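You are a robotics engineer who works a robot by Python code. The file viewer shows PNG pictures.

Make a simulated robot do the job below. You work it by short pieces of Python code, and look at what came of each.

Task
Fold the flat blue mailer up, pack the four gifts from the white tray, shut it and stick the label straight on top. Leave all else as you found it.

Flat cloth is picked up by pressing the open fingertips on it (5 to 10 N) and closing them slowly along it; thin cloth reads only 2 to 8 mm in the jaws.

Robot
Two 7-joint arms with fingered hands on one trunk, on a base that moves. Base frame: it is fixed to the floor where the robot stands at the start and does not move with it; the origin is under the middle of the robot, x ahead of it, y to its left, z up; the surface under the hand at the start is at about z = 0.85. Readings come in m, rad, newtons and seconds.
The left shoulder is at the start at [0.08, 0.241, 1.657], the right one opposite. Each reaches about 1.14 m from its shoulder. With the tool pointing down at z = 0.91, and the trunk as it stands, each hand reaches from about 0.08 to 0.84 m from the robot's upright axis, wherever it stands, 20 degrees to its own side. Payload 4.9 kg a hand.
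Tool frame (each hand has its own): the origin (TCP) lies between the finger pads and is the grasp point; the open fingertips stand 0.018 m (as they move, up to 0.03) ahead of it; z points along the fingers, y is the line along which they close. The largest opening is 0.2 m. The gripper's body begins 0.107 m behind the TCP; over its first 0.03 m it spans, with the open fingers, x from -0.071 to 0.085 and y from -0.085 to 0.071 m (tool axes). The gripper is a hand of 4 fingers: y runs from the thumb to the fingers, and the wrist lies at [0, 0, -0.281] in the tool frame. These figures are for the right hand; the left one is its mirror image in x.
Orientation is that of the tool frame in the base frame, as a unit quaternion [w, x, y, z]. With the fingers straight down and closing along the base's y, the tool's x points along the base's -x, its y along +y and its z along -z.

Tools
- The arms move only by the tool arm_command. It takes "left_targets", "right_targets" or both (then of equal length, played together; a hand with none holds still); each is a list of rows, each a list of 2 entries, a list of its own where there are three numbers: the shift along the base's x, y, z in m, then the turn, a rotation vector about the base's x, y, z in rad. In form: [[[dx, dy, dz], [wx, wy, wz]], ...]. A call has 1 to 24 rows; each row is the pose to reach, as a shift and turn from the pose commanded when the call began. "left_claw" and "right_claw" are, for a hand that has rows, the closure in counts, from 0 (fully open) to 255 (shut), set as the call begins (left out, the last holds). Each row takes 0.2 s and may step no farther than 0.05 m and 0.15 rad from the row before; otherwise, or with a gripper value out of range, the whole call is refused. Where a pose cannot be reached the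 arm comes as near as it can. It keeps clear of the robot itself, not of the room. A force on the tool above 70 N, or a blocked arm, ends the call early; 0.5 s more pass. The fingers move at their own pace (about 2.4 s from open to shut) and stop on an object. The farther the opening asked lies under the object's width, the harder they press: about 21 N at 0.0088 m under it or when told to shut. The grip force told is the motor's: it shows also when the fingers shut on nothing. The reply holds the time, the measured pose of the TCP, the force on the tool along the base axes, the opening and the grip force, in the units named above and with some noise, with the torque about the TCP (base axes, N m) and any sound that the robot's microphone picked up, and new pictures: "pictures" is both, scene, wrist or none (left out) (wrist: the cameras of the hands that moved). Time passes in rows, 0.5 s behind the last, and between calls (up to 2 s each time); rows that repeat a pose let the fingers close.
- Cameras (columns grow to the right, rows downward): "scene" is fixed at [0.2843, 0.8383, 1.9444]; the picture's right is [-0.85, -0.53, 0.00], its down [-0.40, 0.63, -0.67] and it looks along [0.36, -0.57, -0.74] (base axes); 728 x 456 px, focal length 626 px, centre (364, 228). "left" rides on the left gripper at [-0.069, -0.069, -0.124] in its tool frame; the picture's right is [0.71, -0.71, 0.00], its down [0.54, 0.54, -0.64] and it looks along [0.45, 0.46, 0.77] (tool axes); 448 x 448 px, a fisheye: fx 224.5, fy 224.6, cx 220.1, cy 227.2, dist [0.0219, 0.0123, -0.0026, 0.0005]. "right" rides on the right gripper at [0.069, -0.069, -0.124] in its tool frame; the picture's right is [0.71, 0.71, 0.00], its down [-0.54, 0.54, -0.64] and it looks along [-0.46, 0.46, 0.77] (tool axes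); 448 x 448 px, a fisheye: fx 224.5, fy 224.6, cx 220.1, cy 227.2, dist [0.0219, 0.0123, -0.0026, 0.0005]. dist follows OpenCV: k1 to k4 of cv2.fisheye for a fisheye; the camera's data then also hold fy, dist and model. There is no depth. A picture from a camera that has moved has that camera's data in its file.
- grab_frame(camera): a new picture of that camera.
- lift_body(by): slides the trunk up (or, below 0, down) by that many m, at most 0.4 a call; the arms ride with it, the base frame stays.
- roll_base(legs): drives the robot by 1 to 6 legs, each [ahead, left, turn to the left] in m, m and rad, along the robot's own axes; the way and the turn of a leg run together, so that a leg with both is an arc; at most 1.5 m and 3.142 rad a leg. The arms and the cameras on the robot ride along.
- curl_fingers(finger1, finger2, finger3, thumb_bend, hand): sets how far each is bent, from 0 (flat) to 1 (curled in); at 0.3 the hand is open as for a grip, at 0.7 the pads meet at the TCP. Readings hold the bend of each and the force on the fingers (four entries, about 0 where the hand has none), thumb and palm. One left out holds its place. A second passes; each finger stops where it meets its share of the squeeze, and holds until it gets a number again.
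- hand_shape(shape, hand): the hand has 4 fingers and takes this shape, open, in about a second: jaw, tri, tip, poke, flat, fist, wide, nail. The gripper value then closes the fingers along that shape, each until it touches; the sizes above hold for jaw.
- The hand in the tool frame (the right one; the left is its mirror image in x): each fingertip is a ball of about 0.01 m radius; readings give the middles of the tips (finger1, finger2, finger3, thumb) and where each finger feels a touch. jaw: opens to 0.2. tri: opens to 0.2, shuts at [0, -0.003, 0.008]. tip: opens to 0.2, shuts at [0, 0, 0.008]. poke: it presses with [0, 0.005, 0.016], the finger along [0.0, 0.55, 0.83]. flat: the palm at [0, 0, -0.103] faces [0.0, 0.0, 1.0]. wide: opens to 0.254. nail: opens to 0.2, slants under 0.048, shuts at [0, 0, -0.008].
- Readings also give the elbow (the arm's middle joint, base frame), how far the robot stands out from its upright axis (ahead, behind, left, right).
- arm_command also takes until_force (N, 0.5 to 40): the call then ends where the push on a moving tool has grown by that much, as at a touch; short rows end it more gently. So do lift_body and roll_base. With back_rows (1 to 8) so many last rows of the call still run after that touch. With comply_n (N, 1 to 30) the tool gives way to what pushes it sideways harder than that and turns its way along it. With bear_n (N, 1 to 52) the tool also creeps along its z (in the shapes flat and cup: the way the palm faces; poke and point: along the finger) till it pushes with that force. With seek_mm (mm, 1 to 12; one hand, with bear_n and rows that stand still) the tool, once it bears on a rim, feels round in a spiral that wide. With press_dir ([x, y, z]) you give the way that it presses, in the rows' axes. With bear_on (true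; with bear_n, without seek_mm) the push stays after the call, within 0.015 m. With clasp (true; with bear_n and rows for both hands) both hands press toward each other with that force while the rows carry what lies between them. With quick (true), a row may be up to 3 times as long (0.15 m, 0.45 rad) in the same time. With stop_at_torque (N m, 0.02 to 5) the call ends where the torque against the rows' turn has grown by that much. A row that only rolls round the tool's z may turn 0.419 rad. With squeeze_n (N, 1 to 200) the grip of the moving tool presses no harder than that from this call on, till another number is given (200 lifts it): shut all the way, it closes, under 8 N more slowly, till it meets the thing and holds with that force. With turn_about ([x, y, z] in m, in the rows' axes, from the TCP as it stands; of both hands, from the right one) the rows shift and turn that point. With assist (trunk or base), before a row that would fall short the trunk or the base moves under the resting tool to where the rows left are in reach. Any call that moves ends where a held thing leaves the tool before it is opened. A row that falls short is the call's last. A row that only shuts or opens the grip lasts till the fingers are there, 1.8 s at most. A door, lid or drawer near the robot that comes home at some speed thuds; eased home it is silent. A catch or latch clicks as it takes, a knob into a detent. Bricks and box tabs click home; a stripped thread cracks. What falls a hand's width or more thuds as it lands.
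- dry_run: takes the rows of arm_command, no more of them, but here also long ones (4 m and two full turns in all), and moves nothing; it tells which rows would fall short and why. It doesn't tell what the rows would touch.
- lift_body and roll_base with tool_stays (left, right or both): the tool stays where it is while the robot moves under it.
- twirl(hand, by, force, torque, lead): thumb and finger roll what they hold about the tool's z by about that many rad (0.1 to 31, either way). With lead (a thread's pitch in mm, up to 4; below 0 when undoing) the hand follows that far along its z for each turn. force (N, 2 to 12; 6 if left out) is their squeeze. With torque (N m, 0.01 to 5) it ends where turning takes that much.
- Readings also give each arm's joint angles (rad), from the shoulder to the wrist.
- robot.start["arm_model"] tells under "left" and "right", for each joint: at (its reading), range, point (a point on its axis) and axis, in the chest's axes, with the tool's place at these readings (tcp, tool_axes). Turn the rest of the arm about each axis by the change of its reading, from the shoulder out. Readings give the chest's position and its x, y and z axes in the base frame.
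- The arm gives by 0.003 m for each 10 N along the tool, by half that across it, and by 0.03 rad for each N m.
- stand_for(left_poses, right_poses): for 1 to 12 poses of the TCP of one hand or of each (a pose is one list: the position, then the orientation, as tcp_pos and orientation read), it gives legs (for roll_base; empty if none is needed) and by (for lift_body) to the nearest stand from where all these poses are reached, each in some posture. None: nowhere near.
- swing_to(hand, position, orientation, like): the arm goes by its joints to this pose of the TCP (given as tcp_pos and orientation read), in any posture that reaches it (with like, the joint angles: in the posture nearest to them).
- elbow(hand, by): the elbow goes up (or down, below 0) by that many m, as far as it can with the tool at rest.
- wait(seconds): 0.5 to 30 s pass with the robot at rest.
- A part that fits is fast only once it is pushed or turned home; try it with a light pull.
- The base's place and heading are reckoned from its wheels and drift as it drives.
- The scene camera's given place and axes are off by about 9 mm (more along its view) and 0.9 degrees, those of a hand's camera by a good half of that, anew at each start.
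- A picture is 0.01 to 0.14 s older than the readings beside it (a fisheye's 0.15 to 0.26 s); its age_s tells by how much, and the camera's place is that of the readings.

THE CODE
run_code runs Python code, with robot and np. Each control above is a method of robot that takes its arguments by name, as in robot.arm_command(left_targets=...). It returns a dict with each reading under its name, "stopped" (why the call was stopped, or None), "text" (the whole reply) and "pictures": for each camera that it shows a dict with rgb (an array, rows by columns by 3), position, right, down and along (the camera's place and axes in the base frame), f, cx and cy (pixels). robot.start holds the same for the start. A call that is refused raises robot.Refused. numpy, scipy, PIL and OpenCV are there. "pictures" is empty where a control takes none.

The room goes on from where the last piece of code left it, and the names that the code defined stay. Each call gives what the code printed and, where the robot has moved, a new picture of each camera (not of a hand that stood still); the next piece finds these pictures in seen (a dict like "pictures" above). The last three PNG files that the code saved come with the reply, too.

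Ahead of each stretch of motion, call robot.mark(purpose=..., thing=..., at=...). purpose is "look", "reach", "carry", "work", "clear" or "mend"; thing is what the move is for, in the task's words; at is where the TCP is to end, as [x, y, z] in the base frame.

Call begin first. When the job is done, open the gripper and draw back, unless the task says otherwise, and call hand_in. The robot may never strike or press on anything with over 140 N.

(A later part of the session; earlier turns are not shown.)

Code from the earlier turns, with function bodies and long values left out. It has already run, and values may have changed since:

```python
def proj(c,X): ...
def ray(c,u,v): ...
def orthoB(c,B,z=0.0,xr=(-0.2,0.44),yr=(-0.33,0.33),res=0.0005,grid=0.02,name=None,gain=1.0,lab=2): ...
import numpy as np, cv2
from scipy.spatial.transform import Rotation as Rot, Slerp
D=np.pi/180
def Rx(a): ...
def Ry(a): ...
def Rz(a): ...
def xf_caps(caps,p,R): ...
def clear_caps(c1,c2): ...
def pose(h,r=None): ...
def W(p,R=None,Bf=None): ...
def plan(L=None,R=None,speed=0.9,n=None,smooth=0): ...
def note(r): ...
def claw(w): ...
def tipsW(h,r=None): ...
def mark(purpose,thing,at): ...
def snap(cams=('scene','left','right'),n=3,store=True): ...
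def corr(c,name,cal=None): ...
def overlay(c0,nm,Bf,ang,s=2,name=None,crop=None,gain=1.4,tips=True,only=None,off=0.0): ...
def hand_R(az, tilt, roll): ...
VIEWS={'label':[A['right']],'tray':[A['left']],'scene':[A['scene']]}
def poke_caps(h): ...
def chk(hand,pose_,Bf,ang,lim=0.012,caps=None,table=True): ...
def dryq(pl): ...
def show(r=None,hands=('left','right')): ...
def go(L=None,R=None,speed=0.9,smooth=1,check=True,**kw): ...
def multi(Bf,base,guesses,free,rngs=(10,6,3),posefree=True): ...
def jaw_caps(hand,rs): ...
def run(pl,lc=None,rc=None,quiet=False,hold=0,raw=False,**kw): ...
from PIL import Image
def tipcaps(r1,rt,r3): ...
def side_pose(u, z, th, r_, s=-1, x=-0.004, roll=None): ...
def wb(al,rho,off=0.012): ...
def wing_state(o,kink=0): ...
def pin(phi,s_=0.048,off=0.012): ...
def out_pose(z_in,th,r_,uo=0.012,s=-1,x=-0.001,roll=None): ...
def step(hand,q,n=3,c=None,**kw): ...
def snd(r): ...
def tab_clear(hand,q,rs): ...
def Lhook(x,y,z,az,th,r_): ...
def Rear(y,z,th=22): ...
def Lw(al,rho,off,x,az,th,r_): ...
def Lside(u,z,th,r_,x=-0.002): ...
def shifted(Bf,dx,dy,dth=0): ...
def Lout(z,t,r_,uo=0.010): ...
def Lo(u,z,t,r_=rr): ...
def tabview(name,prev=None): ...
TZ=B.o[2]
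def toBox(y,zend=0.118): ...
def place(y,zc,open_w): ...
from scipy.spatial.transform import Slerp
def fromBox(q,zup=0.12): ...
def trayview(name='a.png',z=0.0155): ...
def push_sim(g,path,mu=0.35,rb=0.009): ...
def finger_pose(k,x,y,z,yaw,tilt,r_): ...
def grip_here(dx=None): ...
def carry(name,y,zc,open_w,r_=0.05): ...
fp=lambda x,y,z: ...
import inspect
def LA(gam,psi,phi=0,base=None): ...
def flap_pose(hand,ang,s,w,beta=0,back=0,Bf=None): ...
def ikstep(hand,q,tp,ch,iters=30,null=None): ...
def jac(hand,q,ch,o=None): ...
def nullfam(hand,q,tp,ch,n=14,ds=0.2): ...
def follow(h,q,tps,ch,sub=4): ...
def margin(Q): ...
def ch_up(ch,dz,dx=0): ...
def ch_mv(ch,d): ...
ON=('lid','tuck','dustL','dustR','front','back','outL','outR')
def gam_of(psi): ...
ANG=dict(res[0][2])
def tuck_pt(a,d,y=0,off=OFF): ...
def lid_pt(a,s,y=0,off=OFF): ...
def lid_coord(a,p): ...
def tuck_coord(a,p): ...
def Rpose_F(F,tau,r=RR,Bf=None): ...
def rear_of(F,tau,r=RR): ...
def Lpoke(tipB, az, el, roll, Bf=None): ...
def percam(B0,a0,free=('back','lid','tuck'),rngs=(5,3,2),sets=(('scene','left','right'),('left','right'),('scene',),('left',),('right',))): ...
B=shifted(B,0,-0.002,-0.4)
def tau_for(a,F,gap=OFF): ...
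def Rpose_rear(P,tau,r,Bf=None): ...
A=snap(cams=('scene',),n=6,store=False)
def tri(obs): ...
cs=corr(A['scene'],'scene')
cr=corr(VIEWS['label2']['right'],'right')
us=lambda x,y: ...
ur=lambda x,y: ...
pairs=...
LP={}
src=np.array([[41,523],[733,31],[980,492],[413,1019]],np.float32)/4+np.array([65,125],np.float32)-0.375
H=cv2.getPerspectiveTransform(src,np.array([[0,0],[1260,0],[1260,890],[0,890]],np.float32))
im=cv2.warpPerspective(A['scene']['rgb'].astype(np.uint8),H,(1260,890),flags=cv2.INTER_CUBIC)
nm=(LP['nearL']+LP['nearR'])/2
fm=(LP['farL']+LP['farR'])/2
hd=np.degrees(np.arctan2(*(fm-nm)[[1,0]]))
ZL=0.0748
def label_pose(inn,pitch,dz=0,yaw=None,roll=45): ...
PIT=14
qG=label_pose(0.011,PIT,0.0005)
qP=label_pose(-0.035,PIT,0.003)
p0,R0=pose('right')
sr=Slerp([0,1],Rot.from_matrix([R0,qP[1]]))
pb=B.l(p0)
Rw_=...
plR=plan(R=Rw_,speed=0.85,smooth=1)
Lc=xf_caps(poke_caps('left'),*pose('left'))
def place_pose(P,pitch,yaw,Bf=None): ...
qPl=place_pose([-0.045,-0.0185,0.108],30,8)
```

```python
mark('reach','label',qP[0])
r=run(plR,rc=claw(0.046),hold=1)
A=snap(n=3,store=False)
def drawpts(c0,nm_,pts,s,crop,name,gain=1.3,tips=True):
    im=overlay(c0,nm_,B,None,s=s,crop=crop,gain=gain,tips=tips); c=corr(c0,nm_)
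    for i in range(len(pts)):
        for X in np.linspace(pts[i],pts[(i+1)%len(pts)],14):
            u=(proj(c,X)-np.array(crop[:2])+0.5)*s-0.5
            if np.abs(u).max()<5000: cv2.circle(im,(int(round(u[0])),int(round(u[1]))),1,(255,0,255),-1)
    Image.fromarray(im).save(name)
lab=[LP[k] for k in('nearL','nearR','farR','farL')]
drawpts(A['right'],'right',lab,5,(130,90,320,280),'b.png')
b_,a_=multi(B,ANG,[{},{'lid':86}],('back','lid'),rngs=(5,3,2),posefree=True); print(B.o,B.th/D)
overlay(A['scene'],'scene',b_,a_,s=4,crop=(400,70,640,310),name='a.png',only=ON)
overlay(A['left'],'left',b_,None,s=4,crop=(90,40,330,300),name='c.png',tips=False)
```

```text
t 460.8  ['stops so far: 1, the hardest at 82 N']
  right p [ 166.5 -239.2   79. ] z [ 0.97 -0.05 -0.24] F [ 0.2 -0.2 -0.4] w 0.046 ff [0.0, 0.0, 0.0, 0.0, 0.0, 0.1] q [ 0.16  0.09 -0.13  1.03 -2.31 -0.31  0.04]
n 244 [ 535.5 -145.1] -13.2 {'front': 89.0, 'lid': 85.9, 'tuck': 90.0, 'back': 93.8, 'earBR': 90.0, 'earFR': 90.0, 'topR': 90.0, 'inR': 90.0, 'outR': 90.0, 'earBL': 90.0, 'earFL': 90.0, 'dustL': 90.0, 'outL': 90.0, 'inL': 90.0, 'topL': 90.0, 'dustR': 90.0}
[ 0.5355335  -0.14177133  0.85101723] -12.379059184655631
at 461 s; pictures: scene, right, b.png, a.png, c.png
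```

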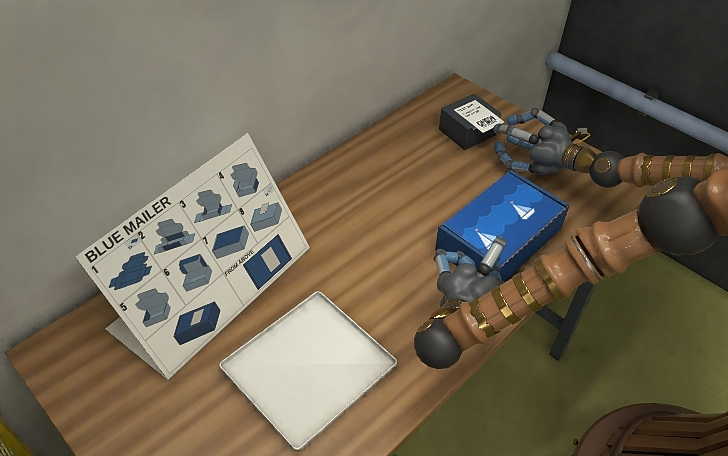

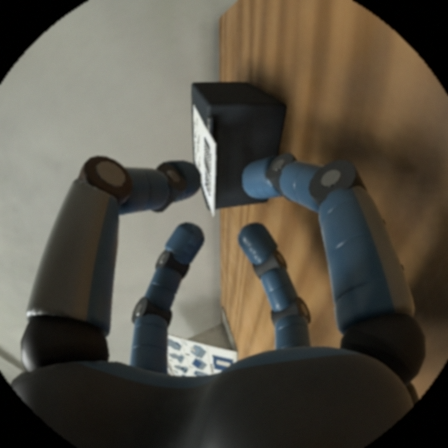

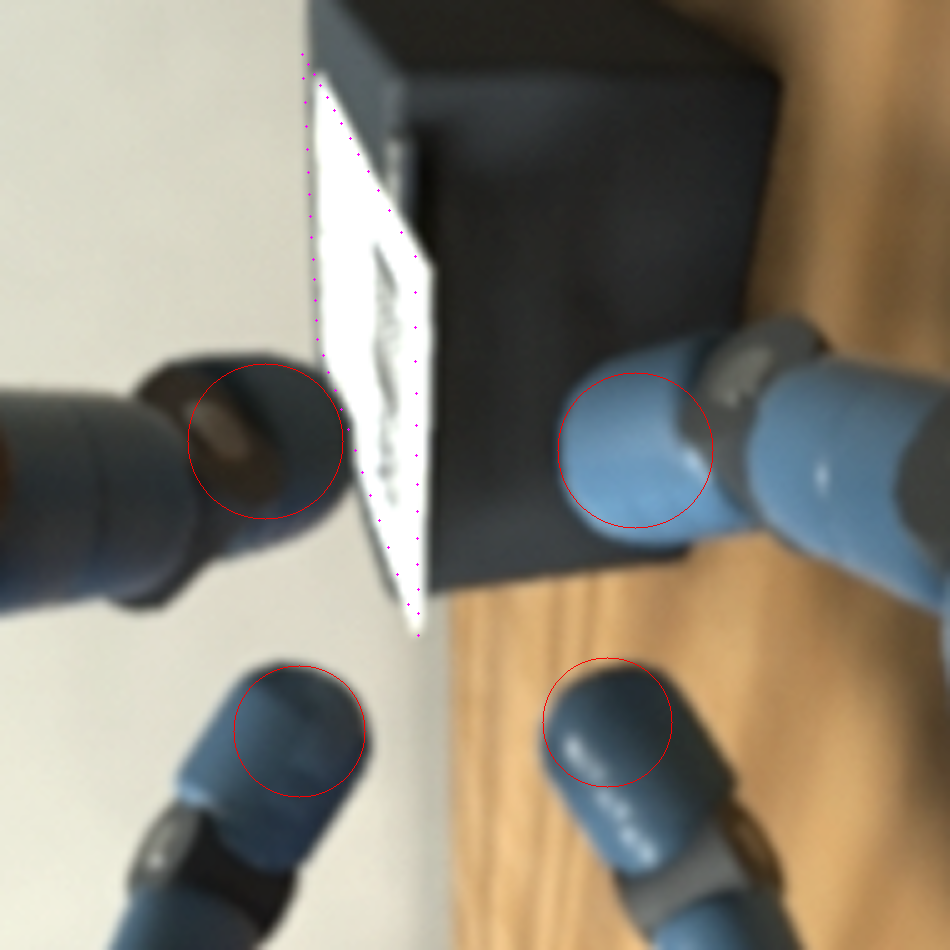

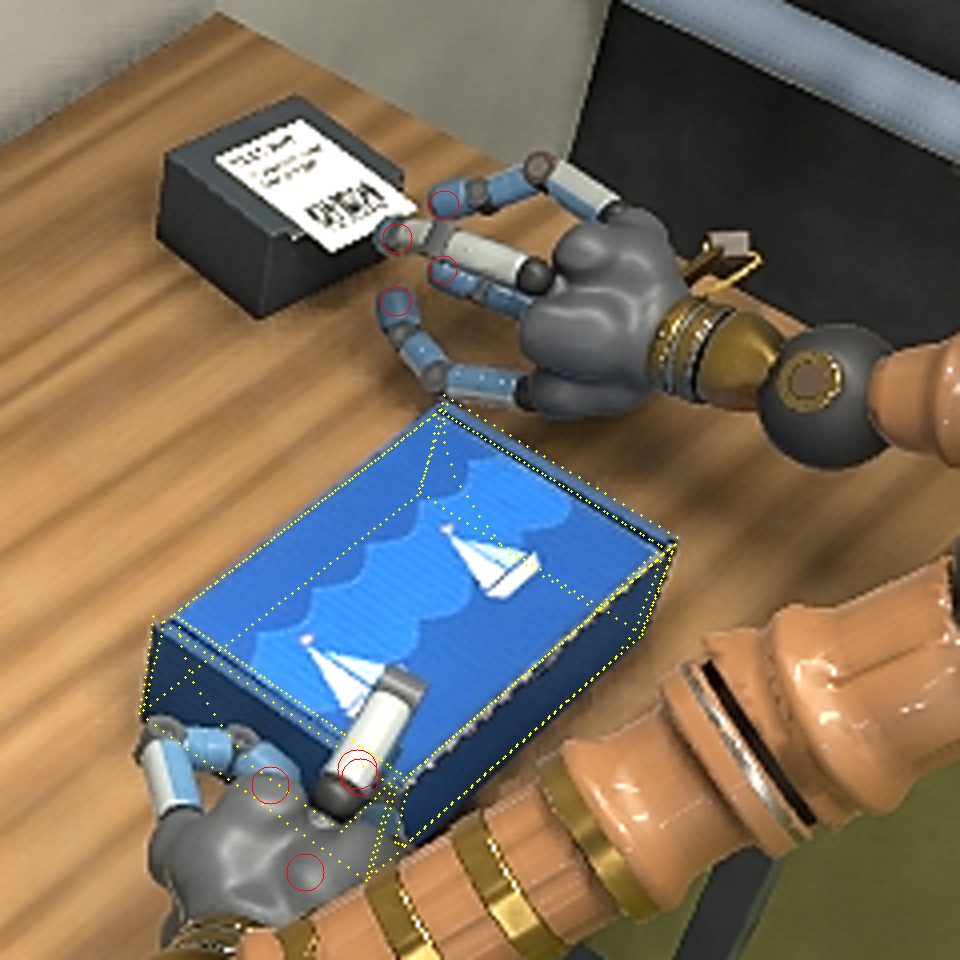

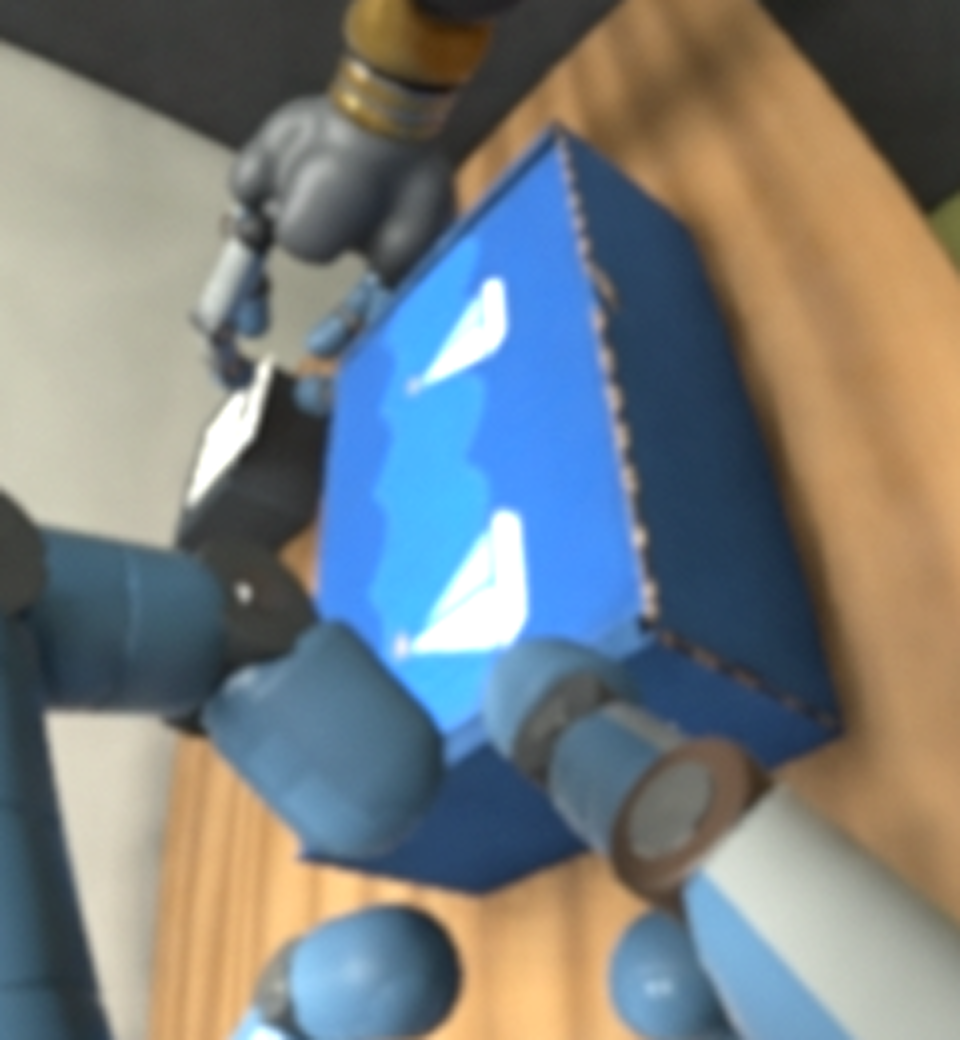

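```python
ZL=0.0735
qG=label_pose(0.012,PIT,0.0005)
mark('reach','label',qG[0])
r=run(plan(R=[qG],n=4),until_force=4,hold=1)
if not r['stopped']:
    r=run({'right':[qG]*4},rc=255); snd(r)
    print(np.round((tipsW('right')-[0,0,TZ])*1000,1).tolist(),r['right_gripper_force'])
A=snap(n=3,store=False)
drawpts(A['right'],'right',lab,5,(130,90,320,280),'b.png',tips=False)
drawpts(A['scene'],'scene',lab,8,(430,80,550,190),'a.png',tips=False)
```

```text
t 464.1  ['stops so far: 1, the hardest at 82 N']
  right p [ 215.  -242.2   75.9] z [ 0.97 -0.02 -0.24] F [-0.2 -0.4  1.4] w 0.046 ff [0.0, 0.0, 0.0, 0.1, 0.0, 0.0] q [ 0.29  0.22 -0.3   0.86 -2.38 -0.33  0.17]
t 465.3  ['stops so far: 1, the hardest at 82 N']
  right p [ 214.2 -243.6   74.8] z [ 0.97 -0.03 -0.24] F [ 0.1  0.  -0.1] w 0.014 ff [0.0, 0.1, 0.0, 0.1, 0.0, 0.1] q [ 0.28  0.22 -0.3   0.87 -2.37 -0.32  0.16]
[[694.9, -438.3, 62.0], [700.3, -413.8, 59.2], [704.9, -417.6, 84.1], [699.5, -439.3, 83.8]] 0.1
at 465 s; pictures: scene, right, b.png, a.png
```

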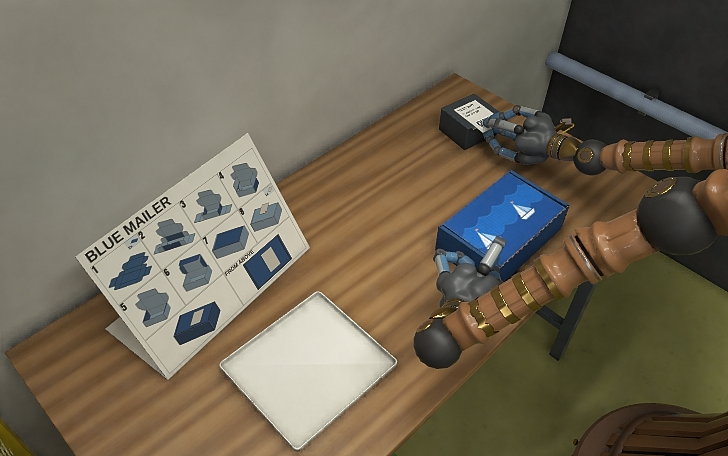

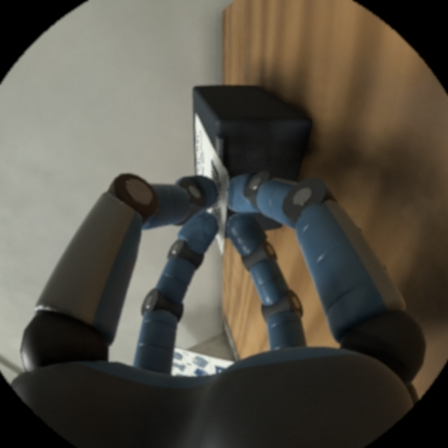

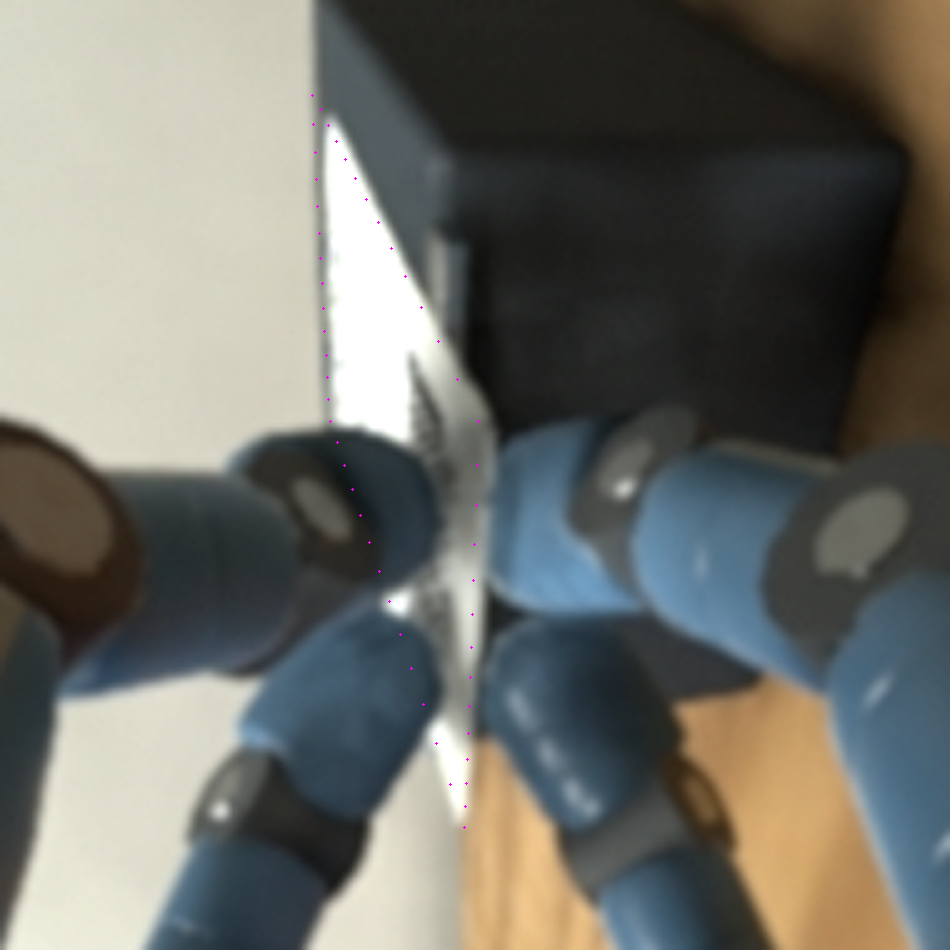

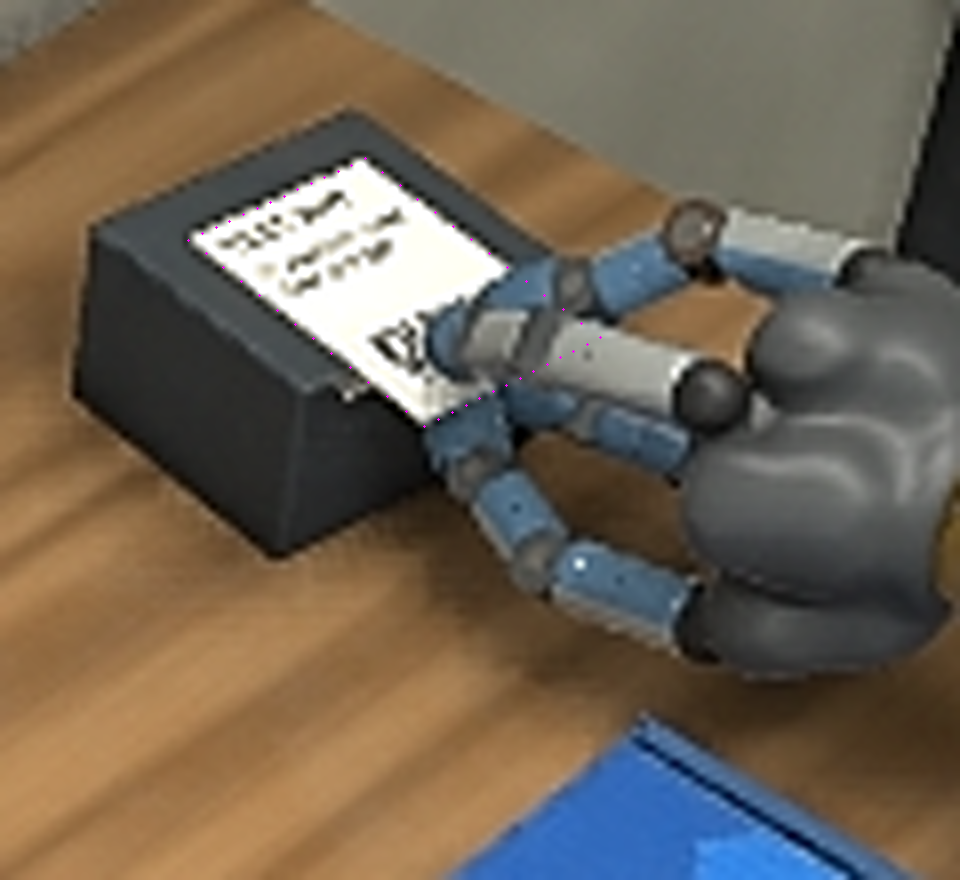

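```python
r=note(robot.wait(seconds=0.8)); show(r,('right',)); snd(r); print(r['right_gripper_force'],np.round((tipsW('right')-[0,0,TZ])*1000,1).tolist())
A=snap(n=3,store=False)
drawpts(A['right'],'right',lab,5,(130,90,320,280),'b.png',tips=False)
drawpts(A['scene'],'scene',lab,8,(430,80,550,190),'a.png',tips=False)
```

```text
t 466.3  ['stops so far: 1, the hardest at 82 N']
  right p [ 215.5 -243.3   77.1] z [ 0.97 -0.03 -0.24] F [0.2 0.1 1.5] w 0.0028 ff [15.5, 14.7, 16.7, 0.0, 15.7, 0.0] q [ 0.28  0.22 -0.3   0.86 -2.37 -0.33  0.17]
    touch [[0.005, -0.0003, 0.0074], [-0.0009, 0.0065, 0.0066], [-0.0067, 0.0019, 0.0106], [0.001, -0.0062, 0.009]]
20.1 [[698.4, -434.1, 68.6], [701.6, -419.3, 67.6], [704.2, -420.5, 83.2], [702.0, -436.0, 82.5]]
at 466 s; pictures: scene, right, b.png, a.png
```

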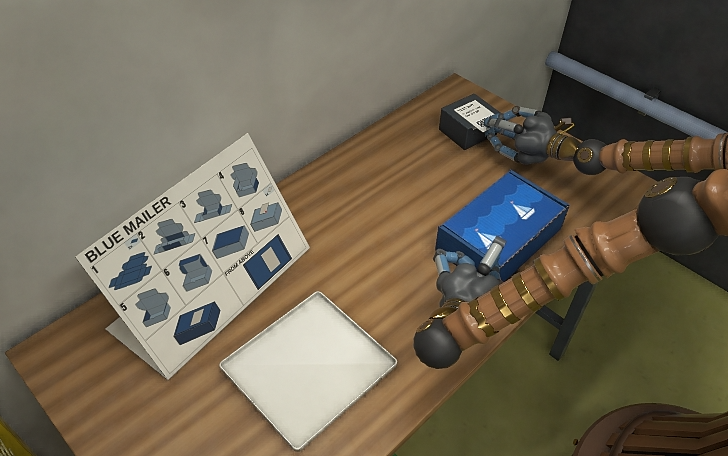

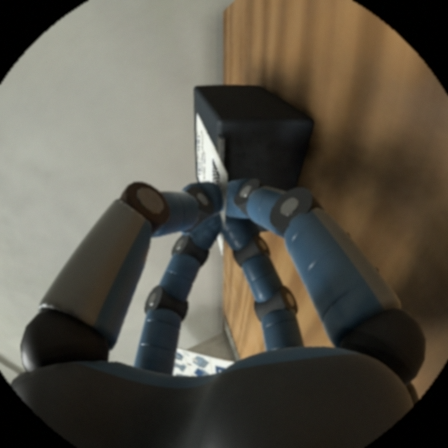

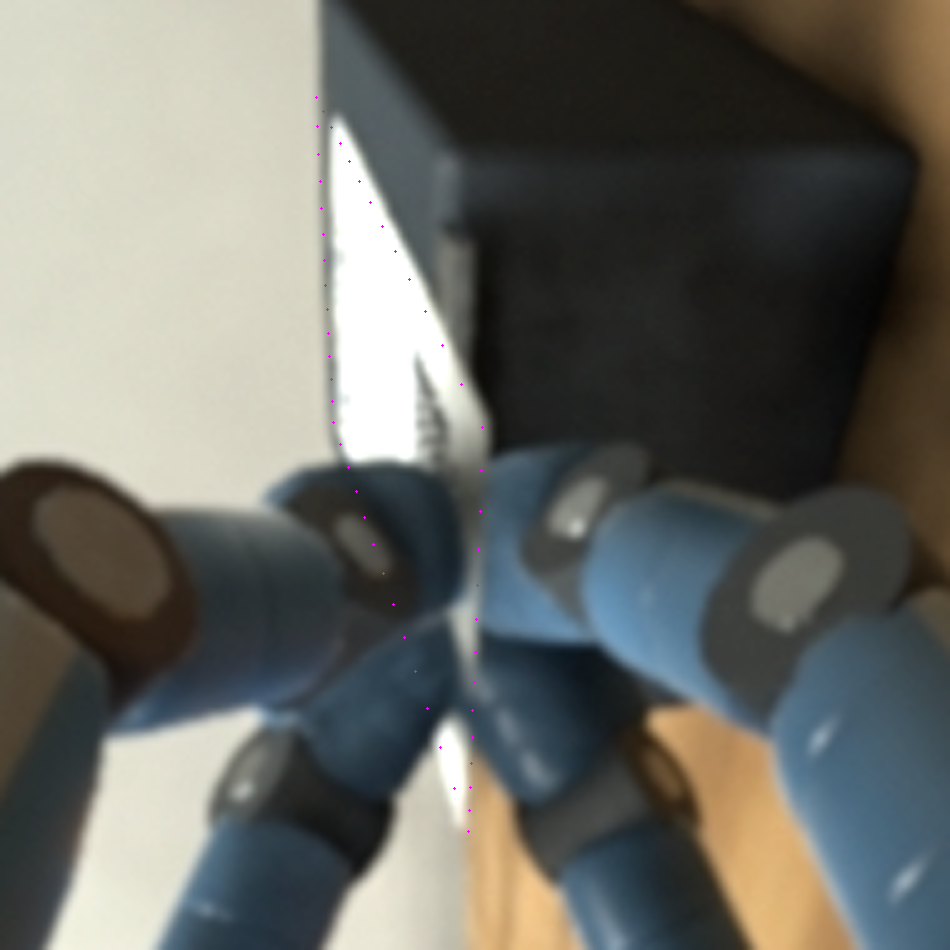

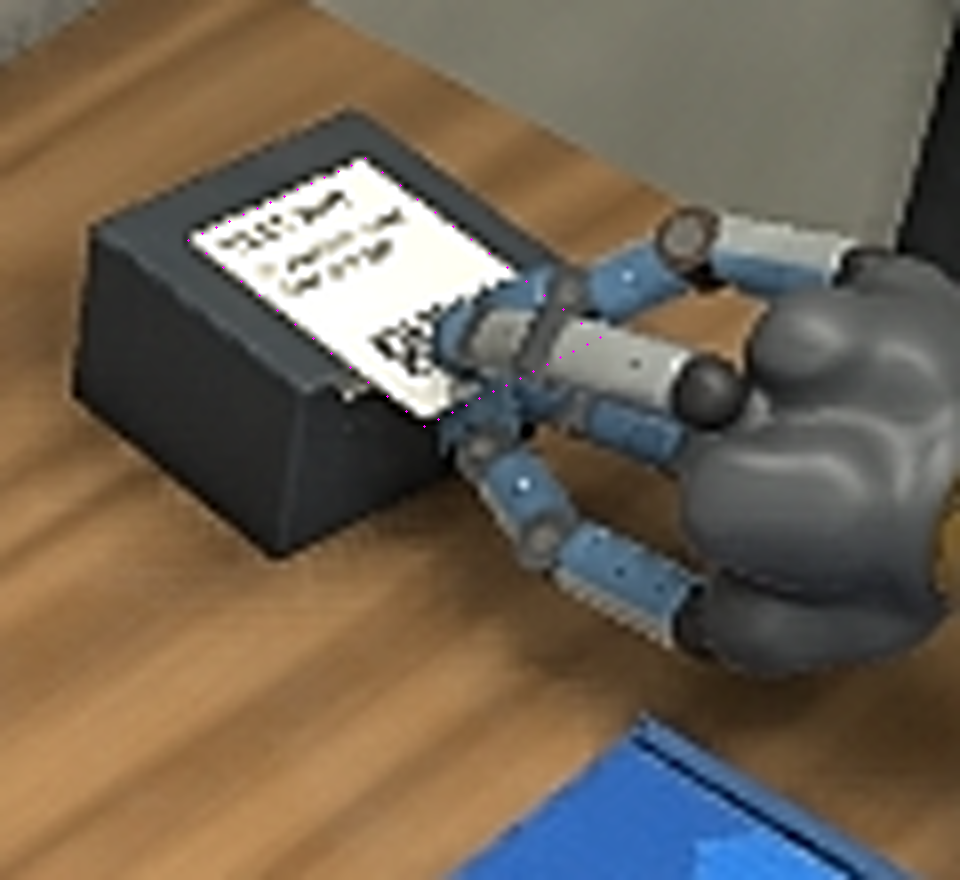

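```python
ps=[label_pose(0.012+dx,PIT+dp,dz) for dx,dz,dp in((0,0.008,0.5),(0.0005,0.016,1),(0.0015,0.024,2),(0.003,0.032,3),(0.005,0.04,4))]
mark('work','label',ps[-1][0])
r=run({'right':ps},until_force=6,hold=1); snd(r)
A=snap(n=3,store=False)
drawpts(A['right'],'right',lab,4,(100,60,340,300),'b.png',tips=False)
drawpts(A['scene'],'scene',lab,8,(430,70,550,190),'a.png',tips=False)
overlay(A['left'],'left',B,None,s=10,crop=(110,85,200,185),name='c.png',tips=False)
```

```text
t 469.1  ['stops so far: 1, the hardest at 82 N']
  right p [ 220.3 -244.5  115.6] z [ 0.95 -0.03 -0.31] F [ 0.7 -0.3  0.5] w 0.0026 ff [20.1, 17.7, 16.6, 0.0, 16.6, 0.0] q [-0.02  0.15  0.13  1.11 -1.55 -0.13 -0.79]
    touch [[0.0052, -0.0008, 0.0082], [0.0004, 0.0055, 0.0067], [-0.0049, 0.0013, 0.0077], [0.0006, -0.0051, 0.0082]]
at 469 s; pictures: scene, right, b.png, a.png, c.png
```

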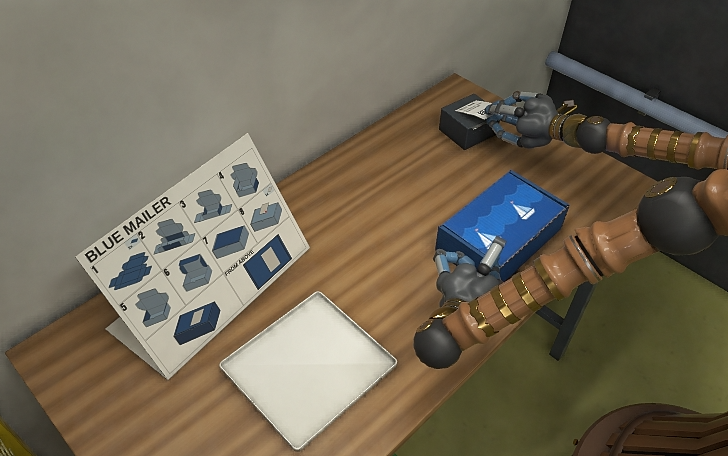

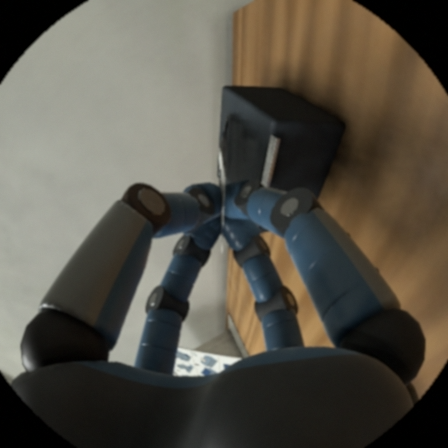

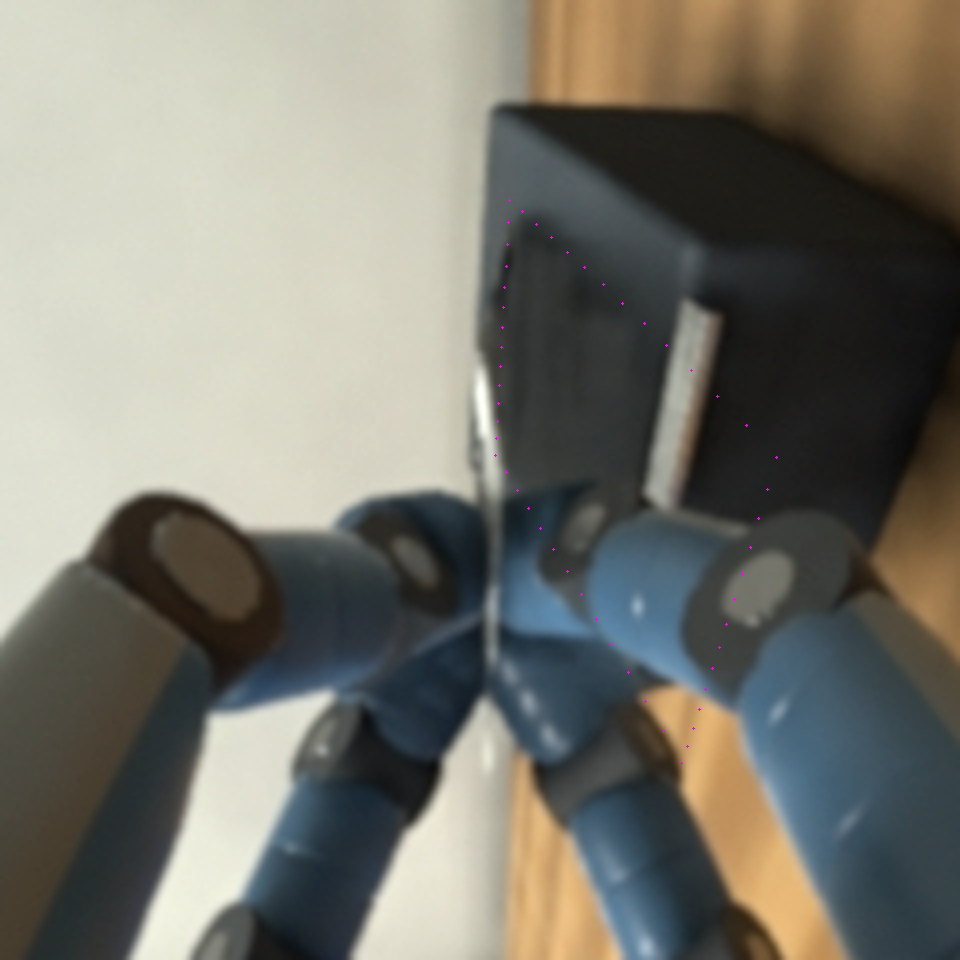

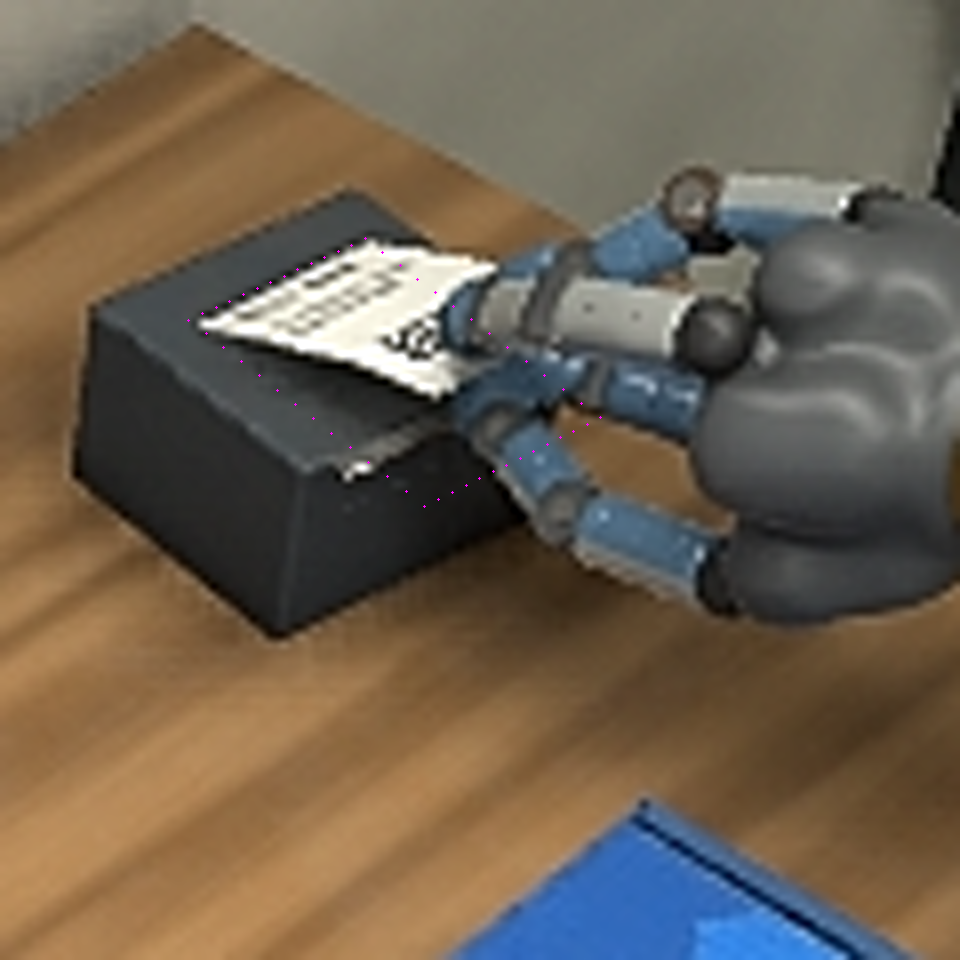

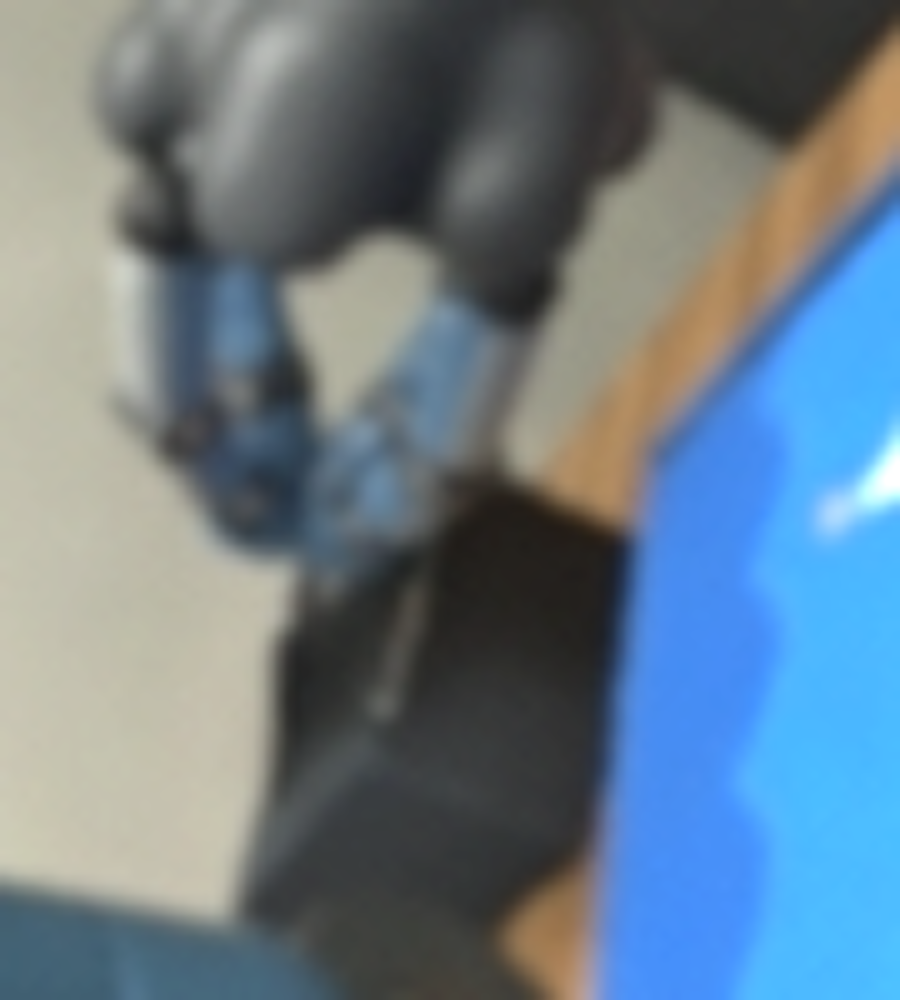

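```python
H0=hand_R(180,90,45)
def hold_pose(P,pitch,dyaw=0,rollx=0,Bf=None):
    Rb=Rz(dyaw)@Ry(pitch)@Rx(rollx)@Rz(8)@H0; return W(np.array(P)-Rb@np.array([0,0,0.008]),Rb,Bf or B)
print(np.round(Ry(10)@[1,0,0],2))
B=shifted(B,0,0,-0.3)
qH=hold_pose([-0.042,-0.0185,0.158],17)
Rw_=[label_pose(0.015,18,0.075),hold_pose([0.15,-0.19,0.18],17,-6),hold_pose([0.02,-0.07,0.178],17,-2),qH]
mark('carry','label',qH[0])
r=go(R=Rw_,speed=0.7,hold=2); snd(r)
A=snap(n=4,store=False)
overlay(A['scene'],'scene',B,ANG,s=6,crop=(425,140,585,300),name='a.png',only=('lid','outL','outR','front'),tips=False)
overlay(A['right'],'right',B,None,s=4,crop=(100,40,340,280),name='b.png',tips=False)
overlay(A['left'],'left',B,None,s=4,crop=(70,40,310,300),name='c.png',tips=False)
```

```text
[ 0.98  0.   -0.17]
DRY ['every row is in reach']
t 473.2  ['stops so far: 1, the hardest at 82 N']
  right p [-53.3 -20.2 159.8] z [ 0.95  0.14 -0.28] F [-0.1 -0.1 -0. ] w 0.0026 ff [20.2, 18.9, 17.1, 0.0, 15.5, 0.0] q [-0.19 -0.28 -0.3   1.63 -1.46 -0.56 -0.8 ]
    touch [[0.0049, 0.0001, 0.0077], [0.0005, 0.0064, 0.0068], [-0.0057, 0.0002, 0.0078], [0.001, -0.0056, 0.0085]]
at 473 s; pictures: scene, right, a.png, b.png, c.png
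```

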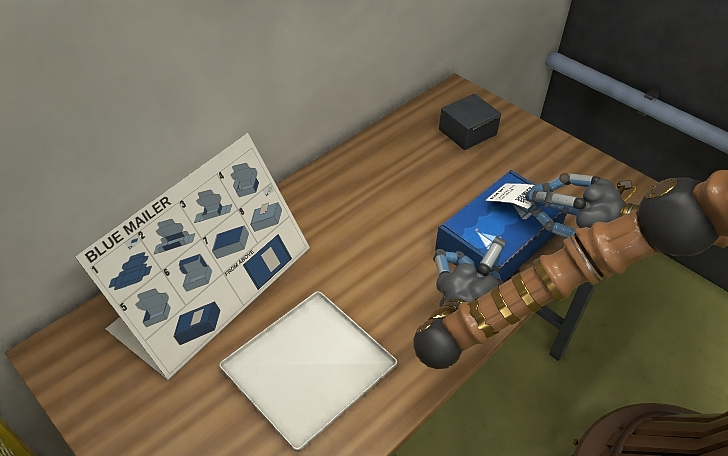

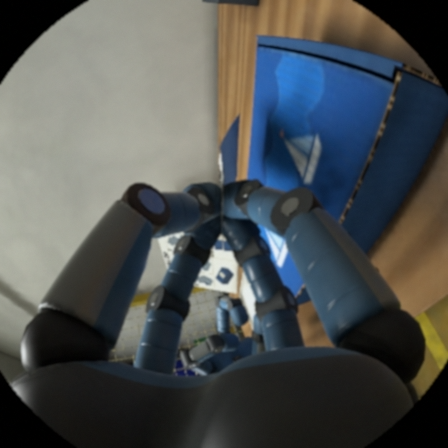

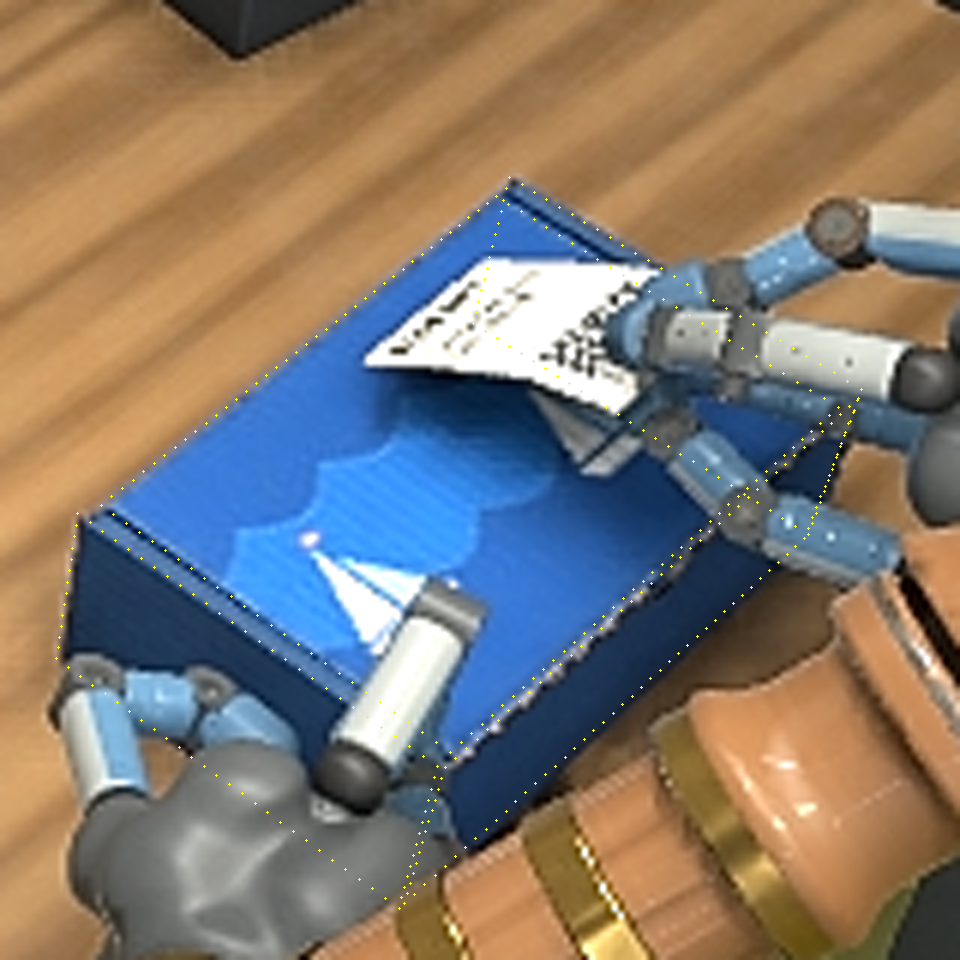

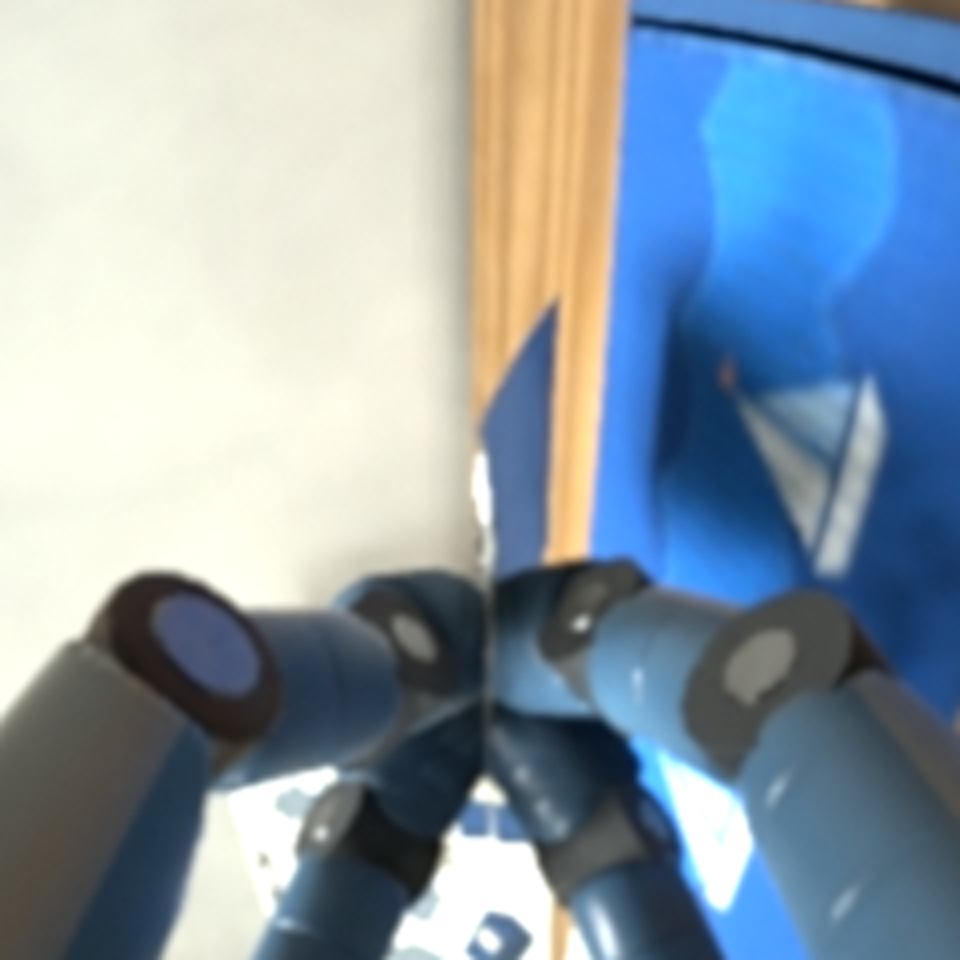

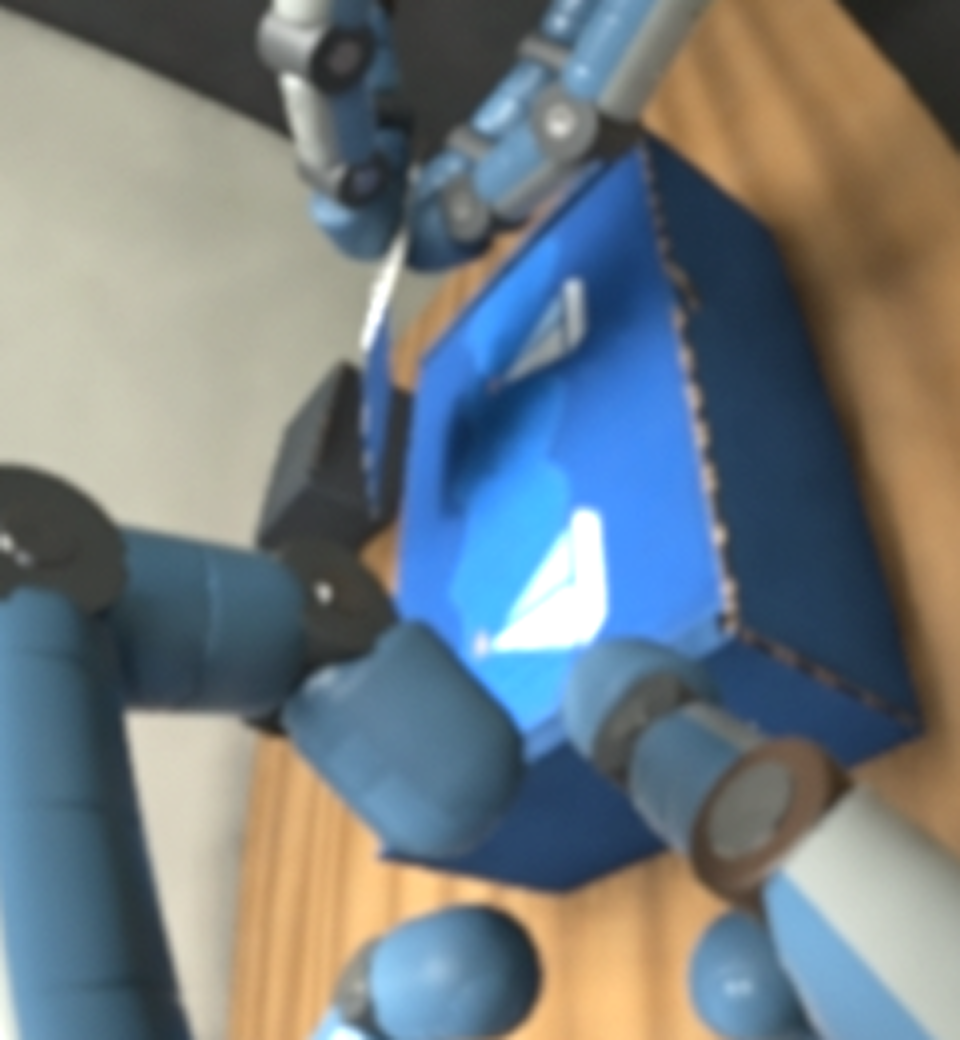

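```python
cs=corr(A['scene'],'scene'); cr=corr(A['right'],'right'); cl=corr(A['left'],'left')
U=lambda x0,y0,s:(lambda x,y:(x0+(x+0.5)/s-0.5,y0+(y+0.5)/s-0.5))
us,ur,ul=U(425,140,6),U(100,40,4),U(70,40,4)
for k,o in(('farL',[(cs,us(363,364)),(cl,ul(378,518))]),('farR',[(cs,us(487,258)),(cr,ur(559,297))]),('nearL',[(cs,us(617,413)),(cl,ul(407,232))]),
  ('boxFR',[(cs,us(860,402)),(cl,ul(641,140)),(cr,(399,65))]),('boxBR',[(cs,us(513,178)),(cr,(257,36))])):
    X,e=tri(o); print(k,np.round(B.l(X)*1000,1),e)
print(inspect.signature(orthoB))
orthoB(cs,B,0.083,(-0.11,0.11),(-0.16,0.16),res=0.0003,grid=0.02,name='a.png',gain=1.4)
orthoB(cr,B,0.083,(-0.11,0.11),(-0.16,0.16),res=0.0003,grid=0.02,name='b.png',gain=1.6)
orthoB(cl,B,0.083,(-0.11,0.11),(-0.16,0.16),res=0.0003,grid=0.02,name='c.png',gain=1.3)
```

```text
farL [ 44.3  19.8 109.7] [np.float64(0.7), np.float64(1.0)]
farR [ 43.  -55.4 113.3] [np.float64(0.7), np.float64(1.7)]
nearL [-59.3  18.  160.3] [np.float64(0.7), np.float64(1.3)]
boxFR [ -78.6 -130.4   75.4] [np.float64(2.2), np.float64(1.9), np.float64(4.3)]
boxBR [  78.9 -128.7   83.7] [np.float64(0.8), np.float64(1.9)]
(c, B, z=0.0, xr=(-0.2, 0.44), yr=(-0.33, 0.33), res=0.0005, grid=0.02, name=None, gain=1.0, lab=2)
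at 473 s; pictures: a.png, b.png, c.png
```

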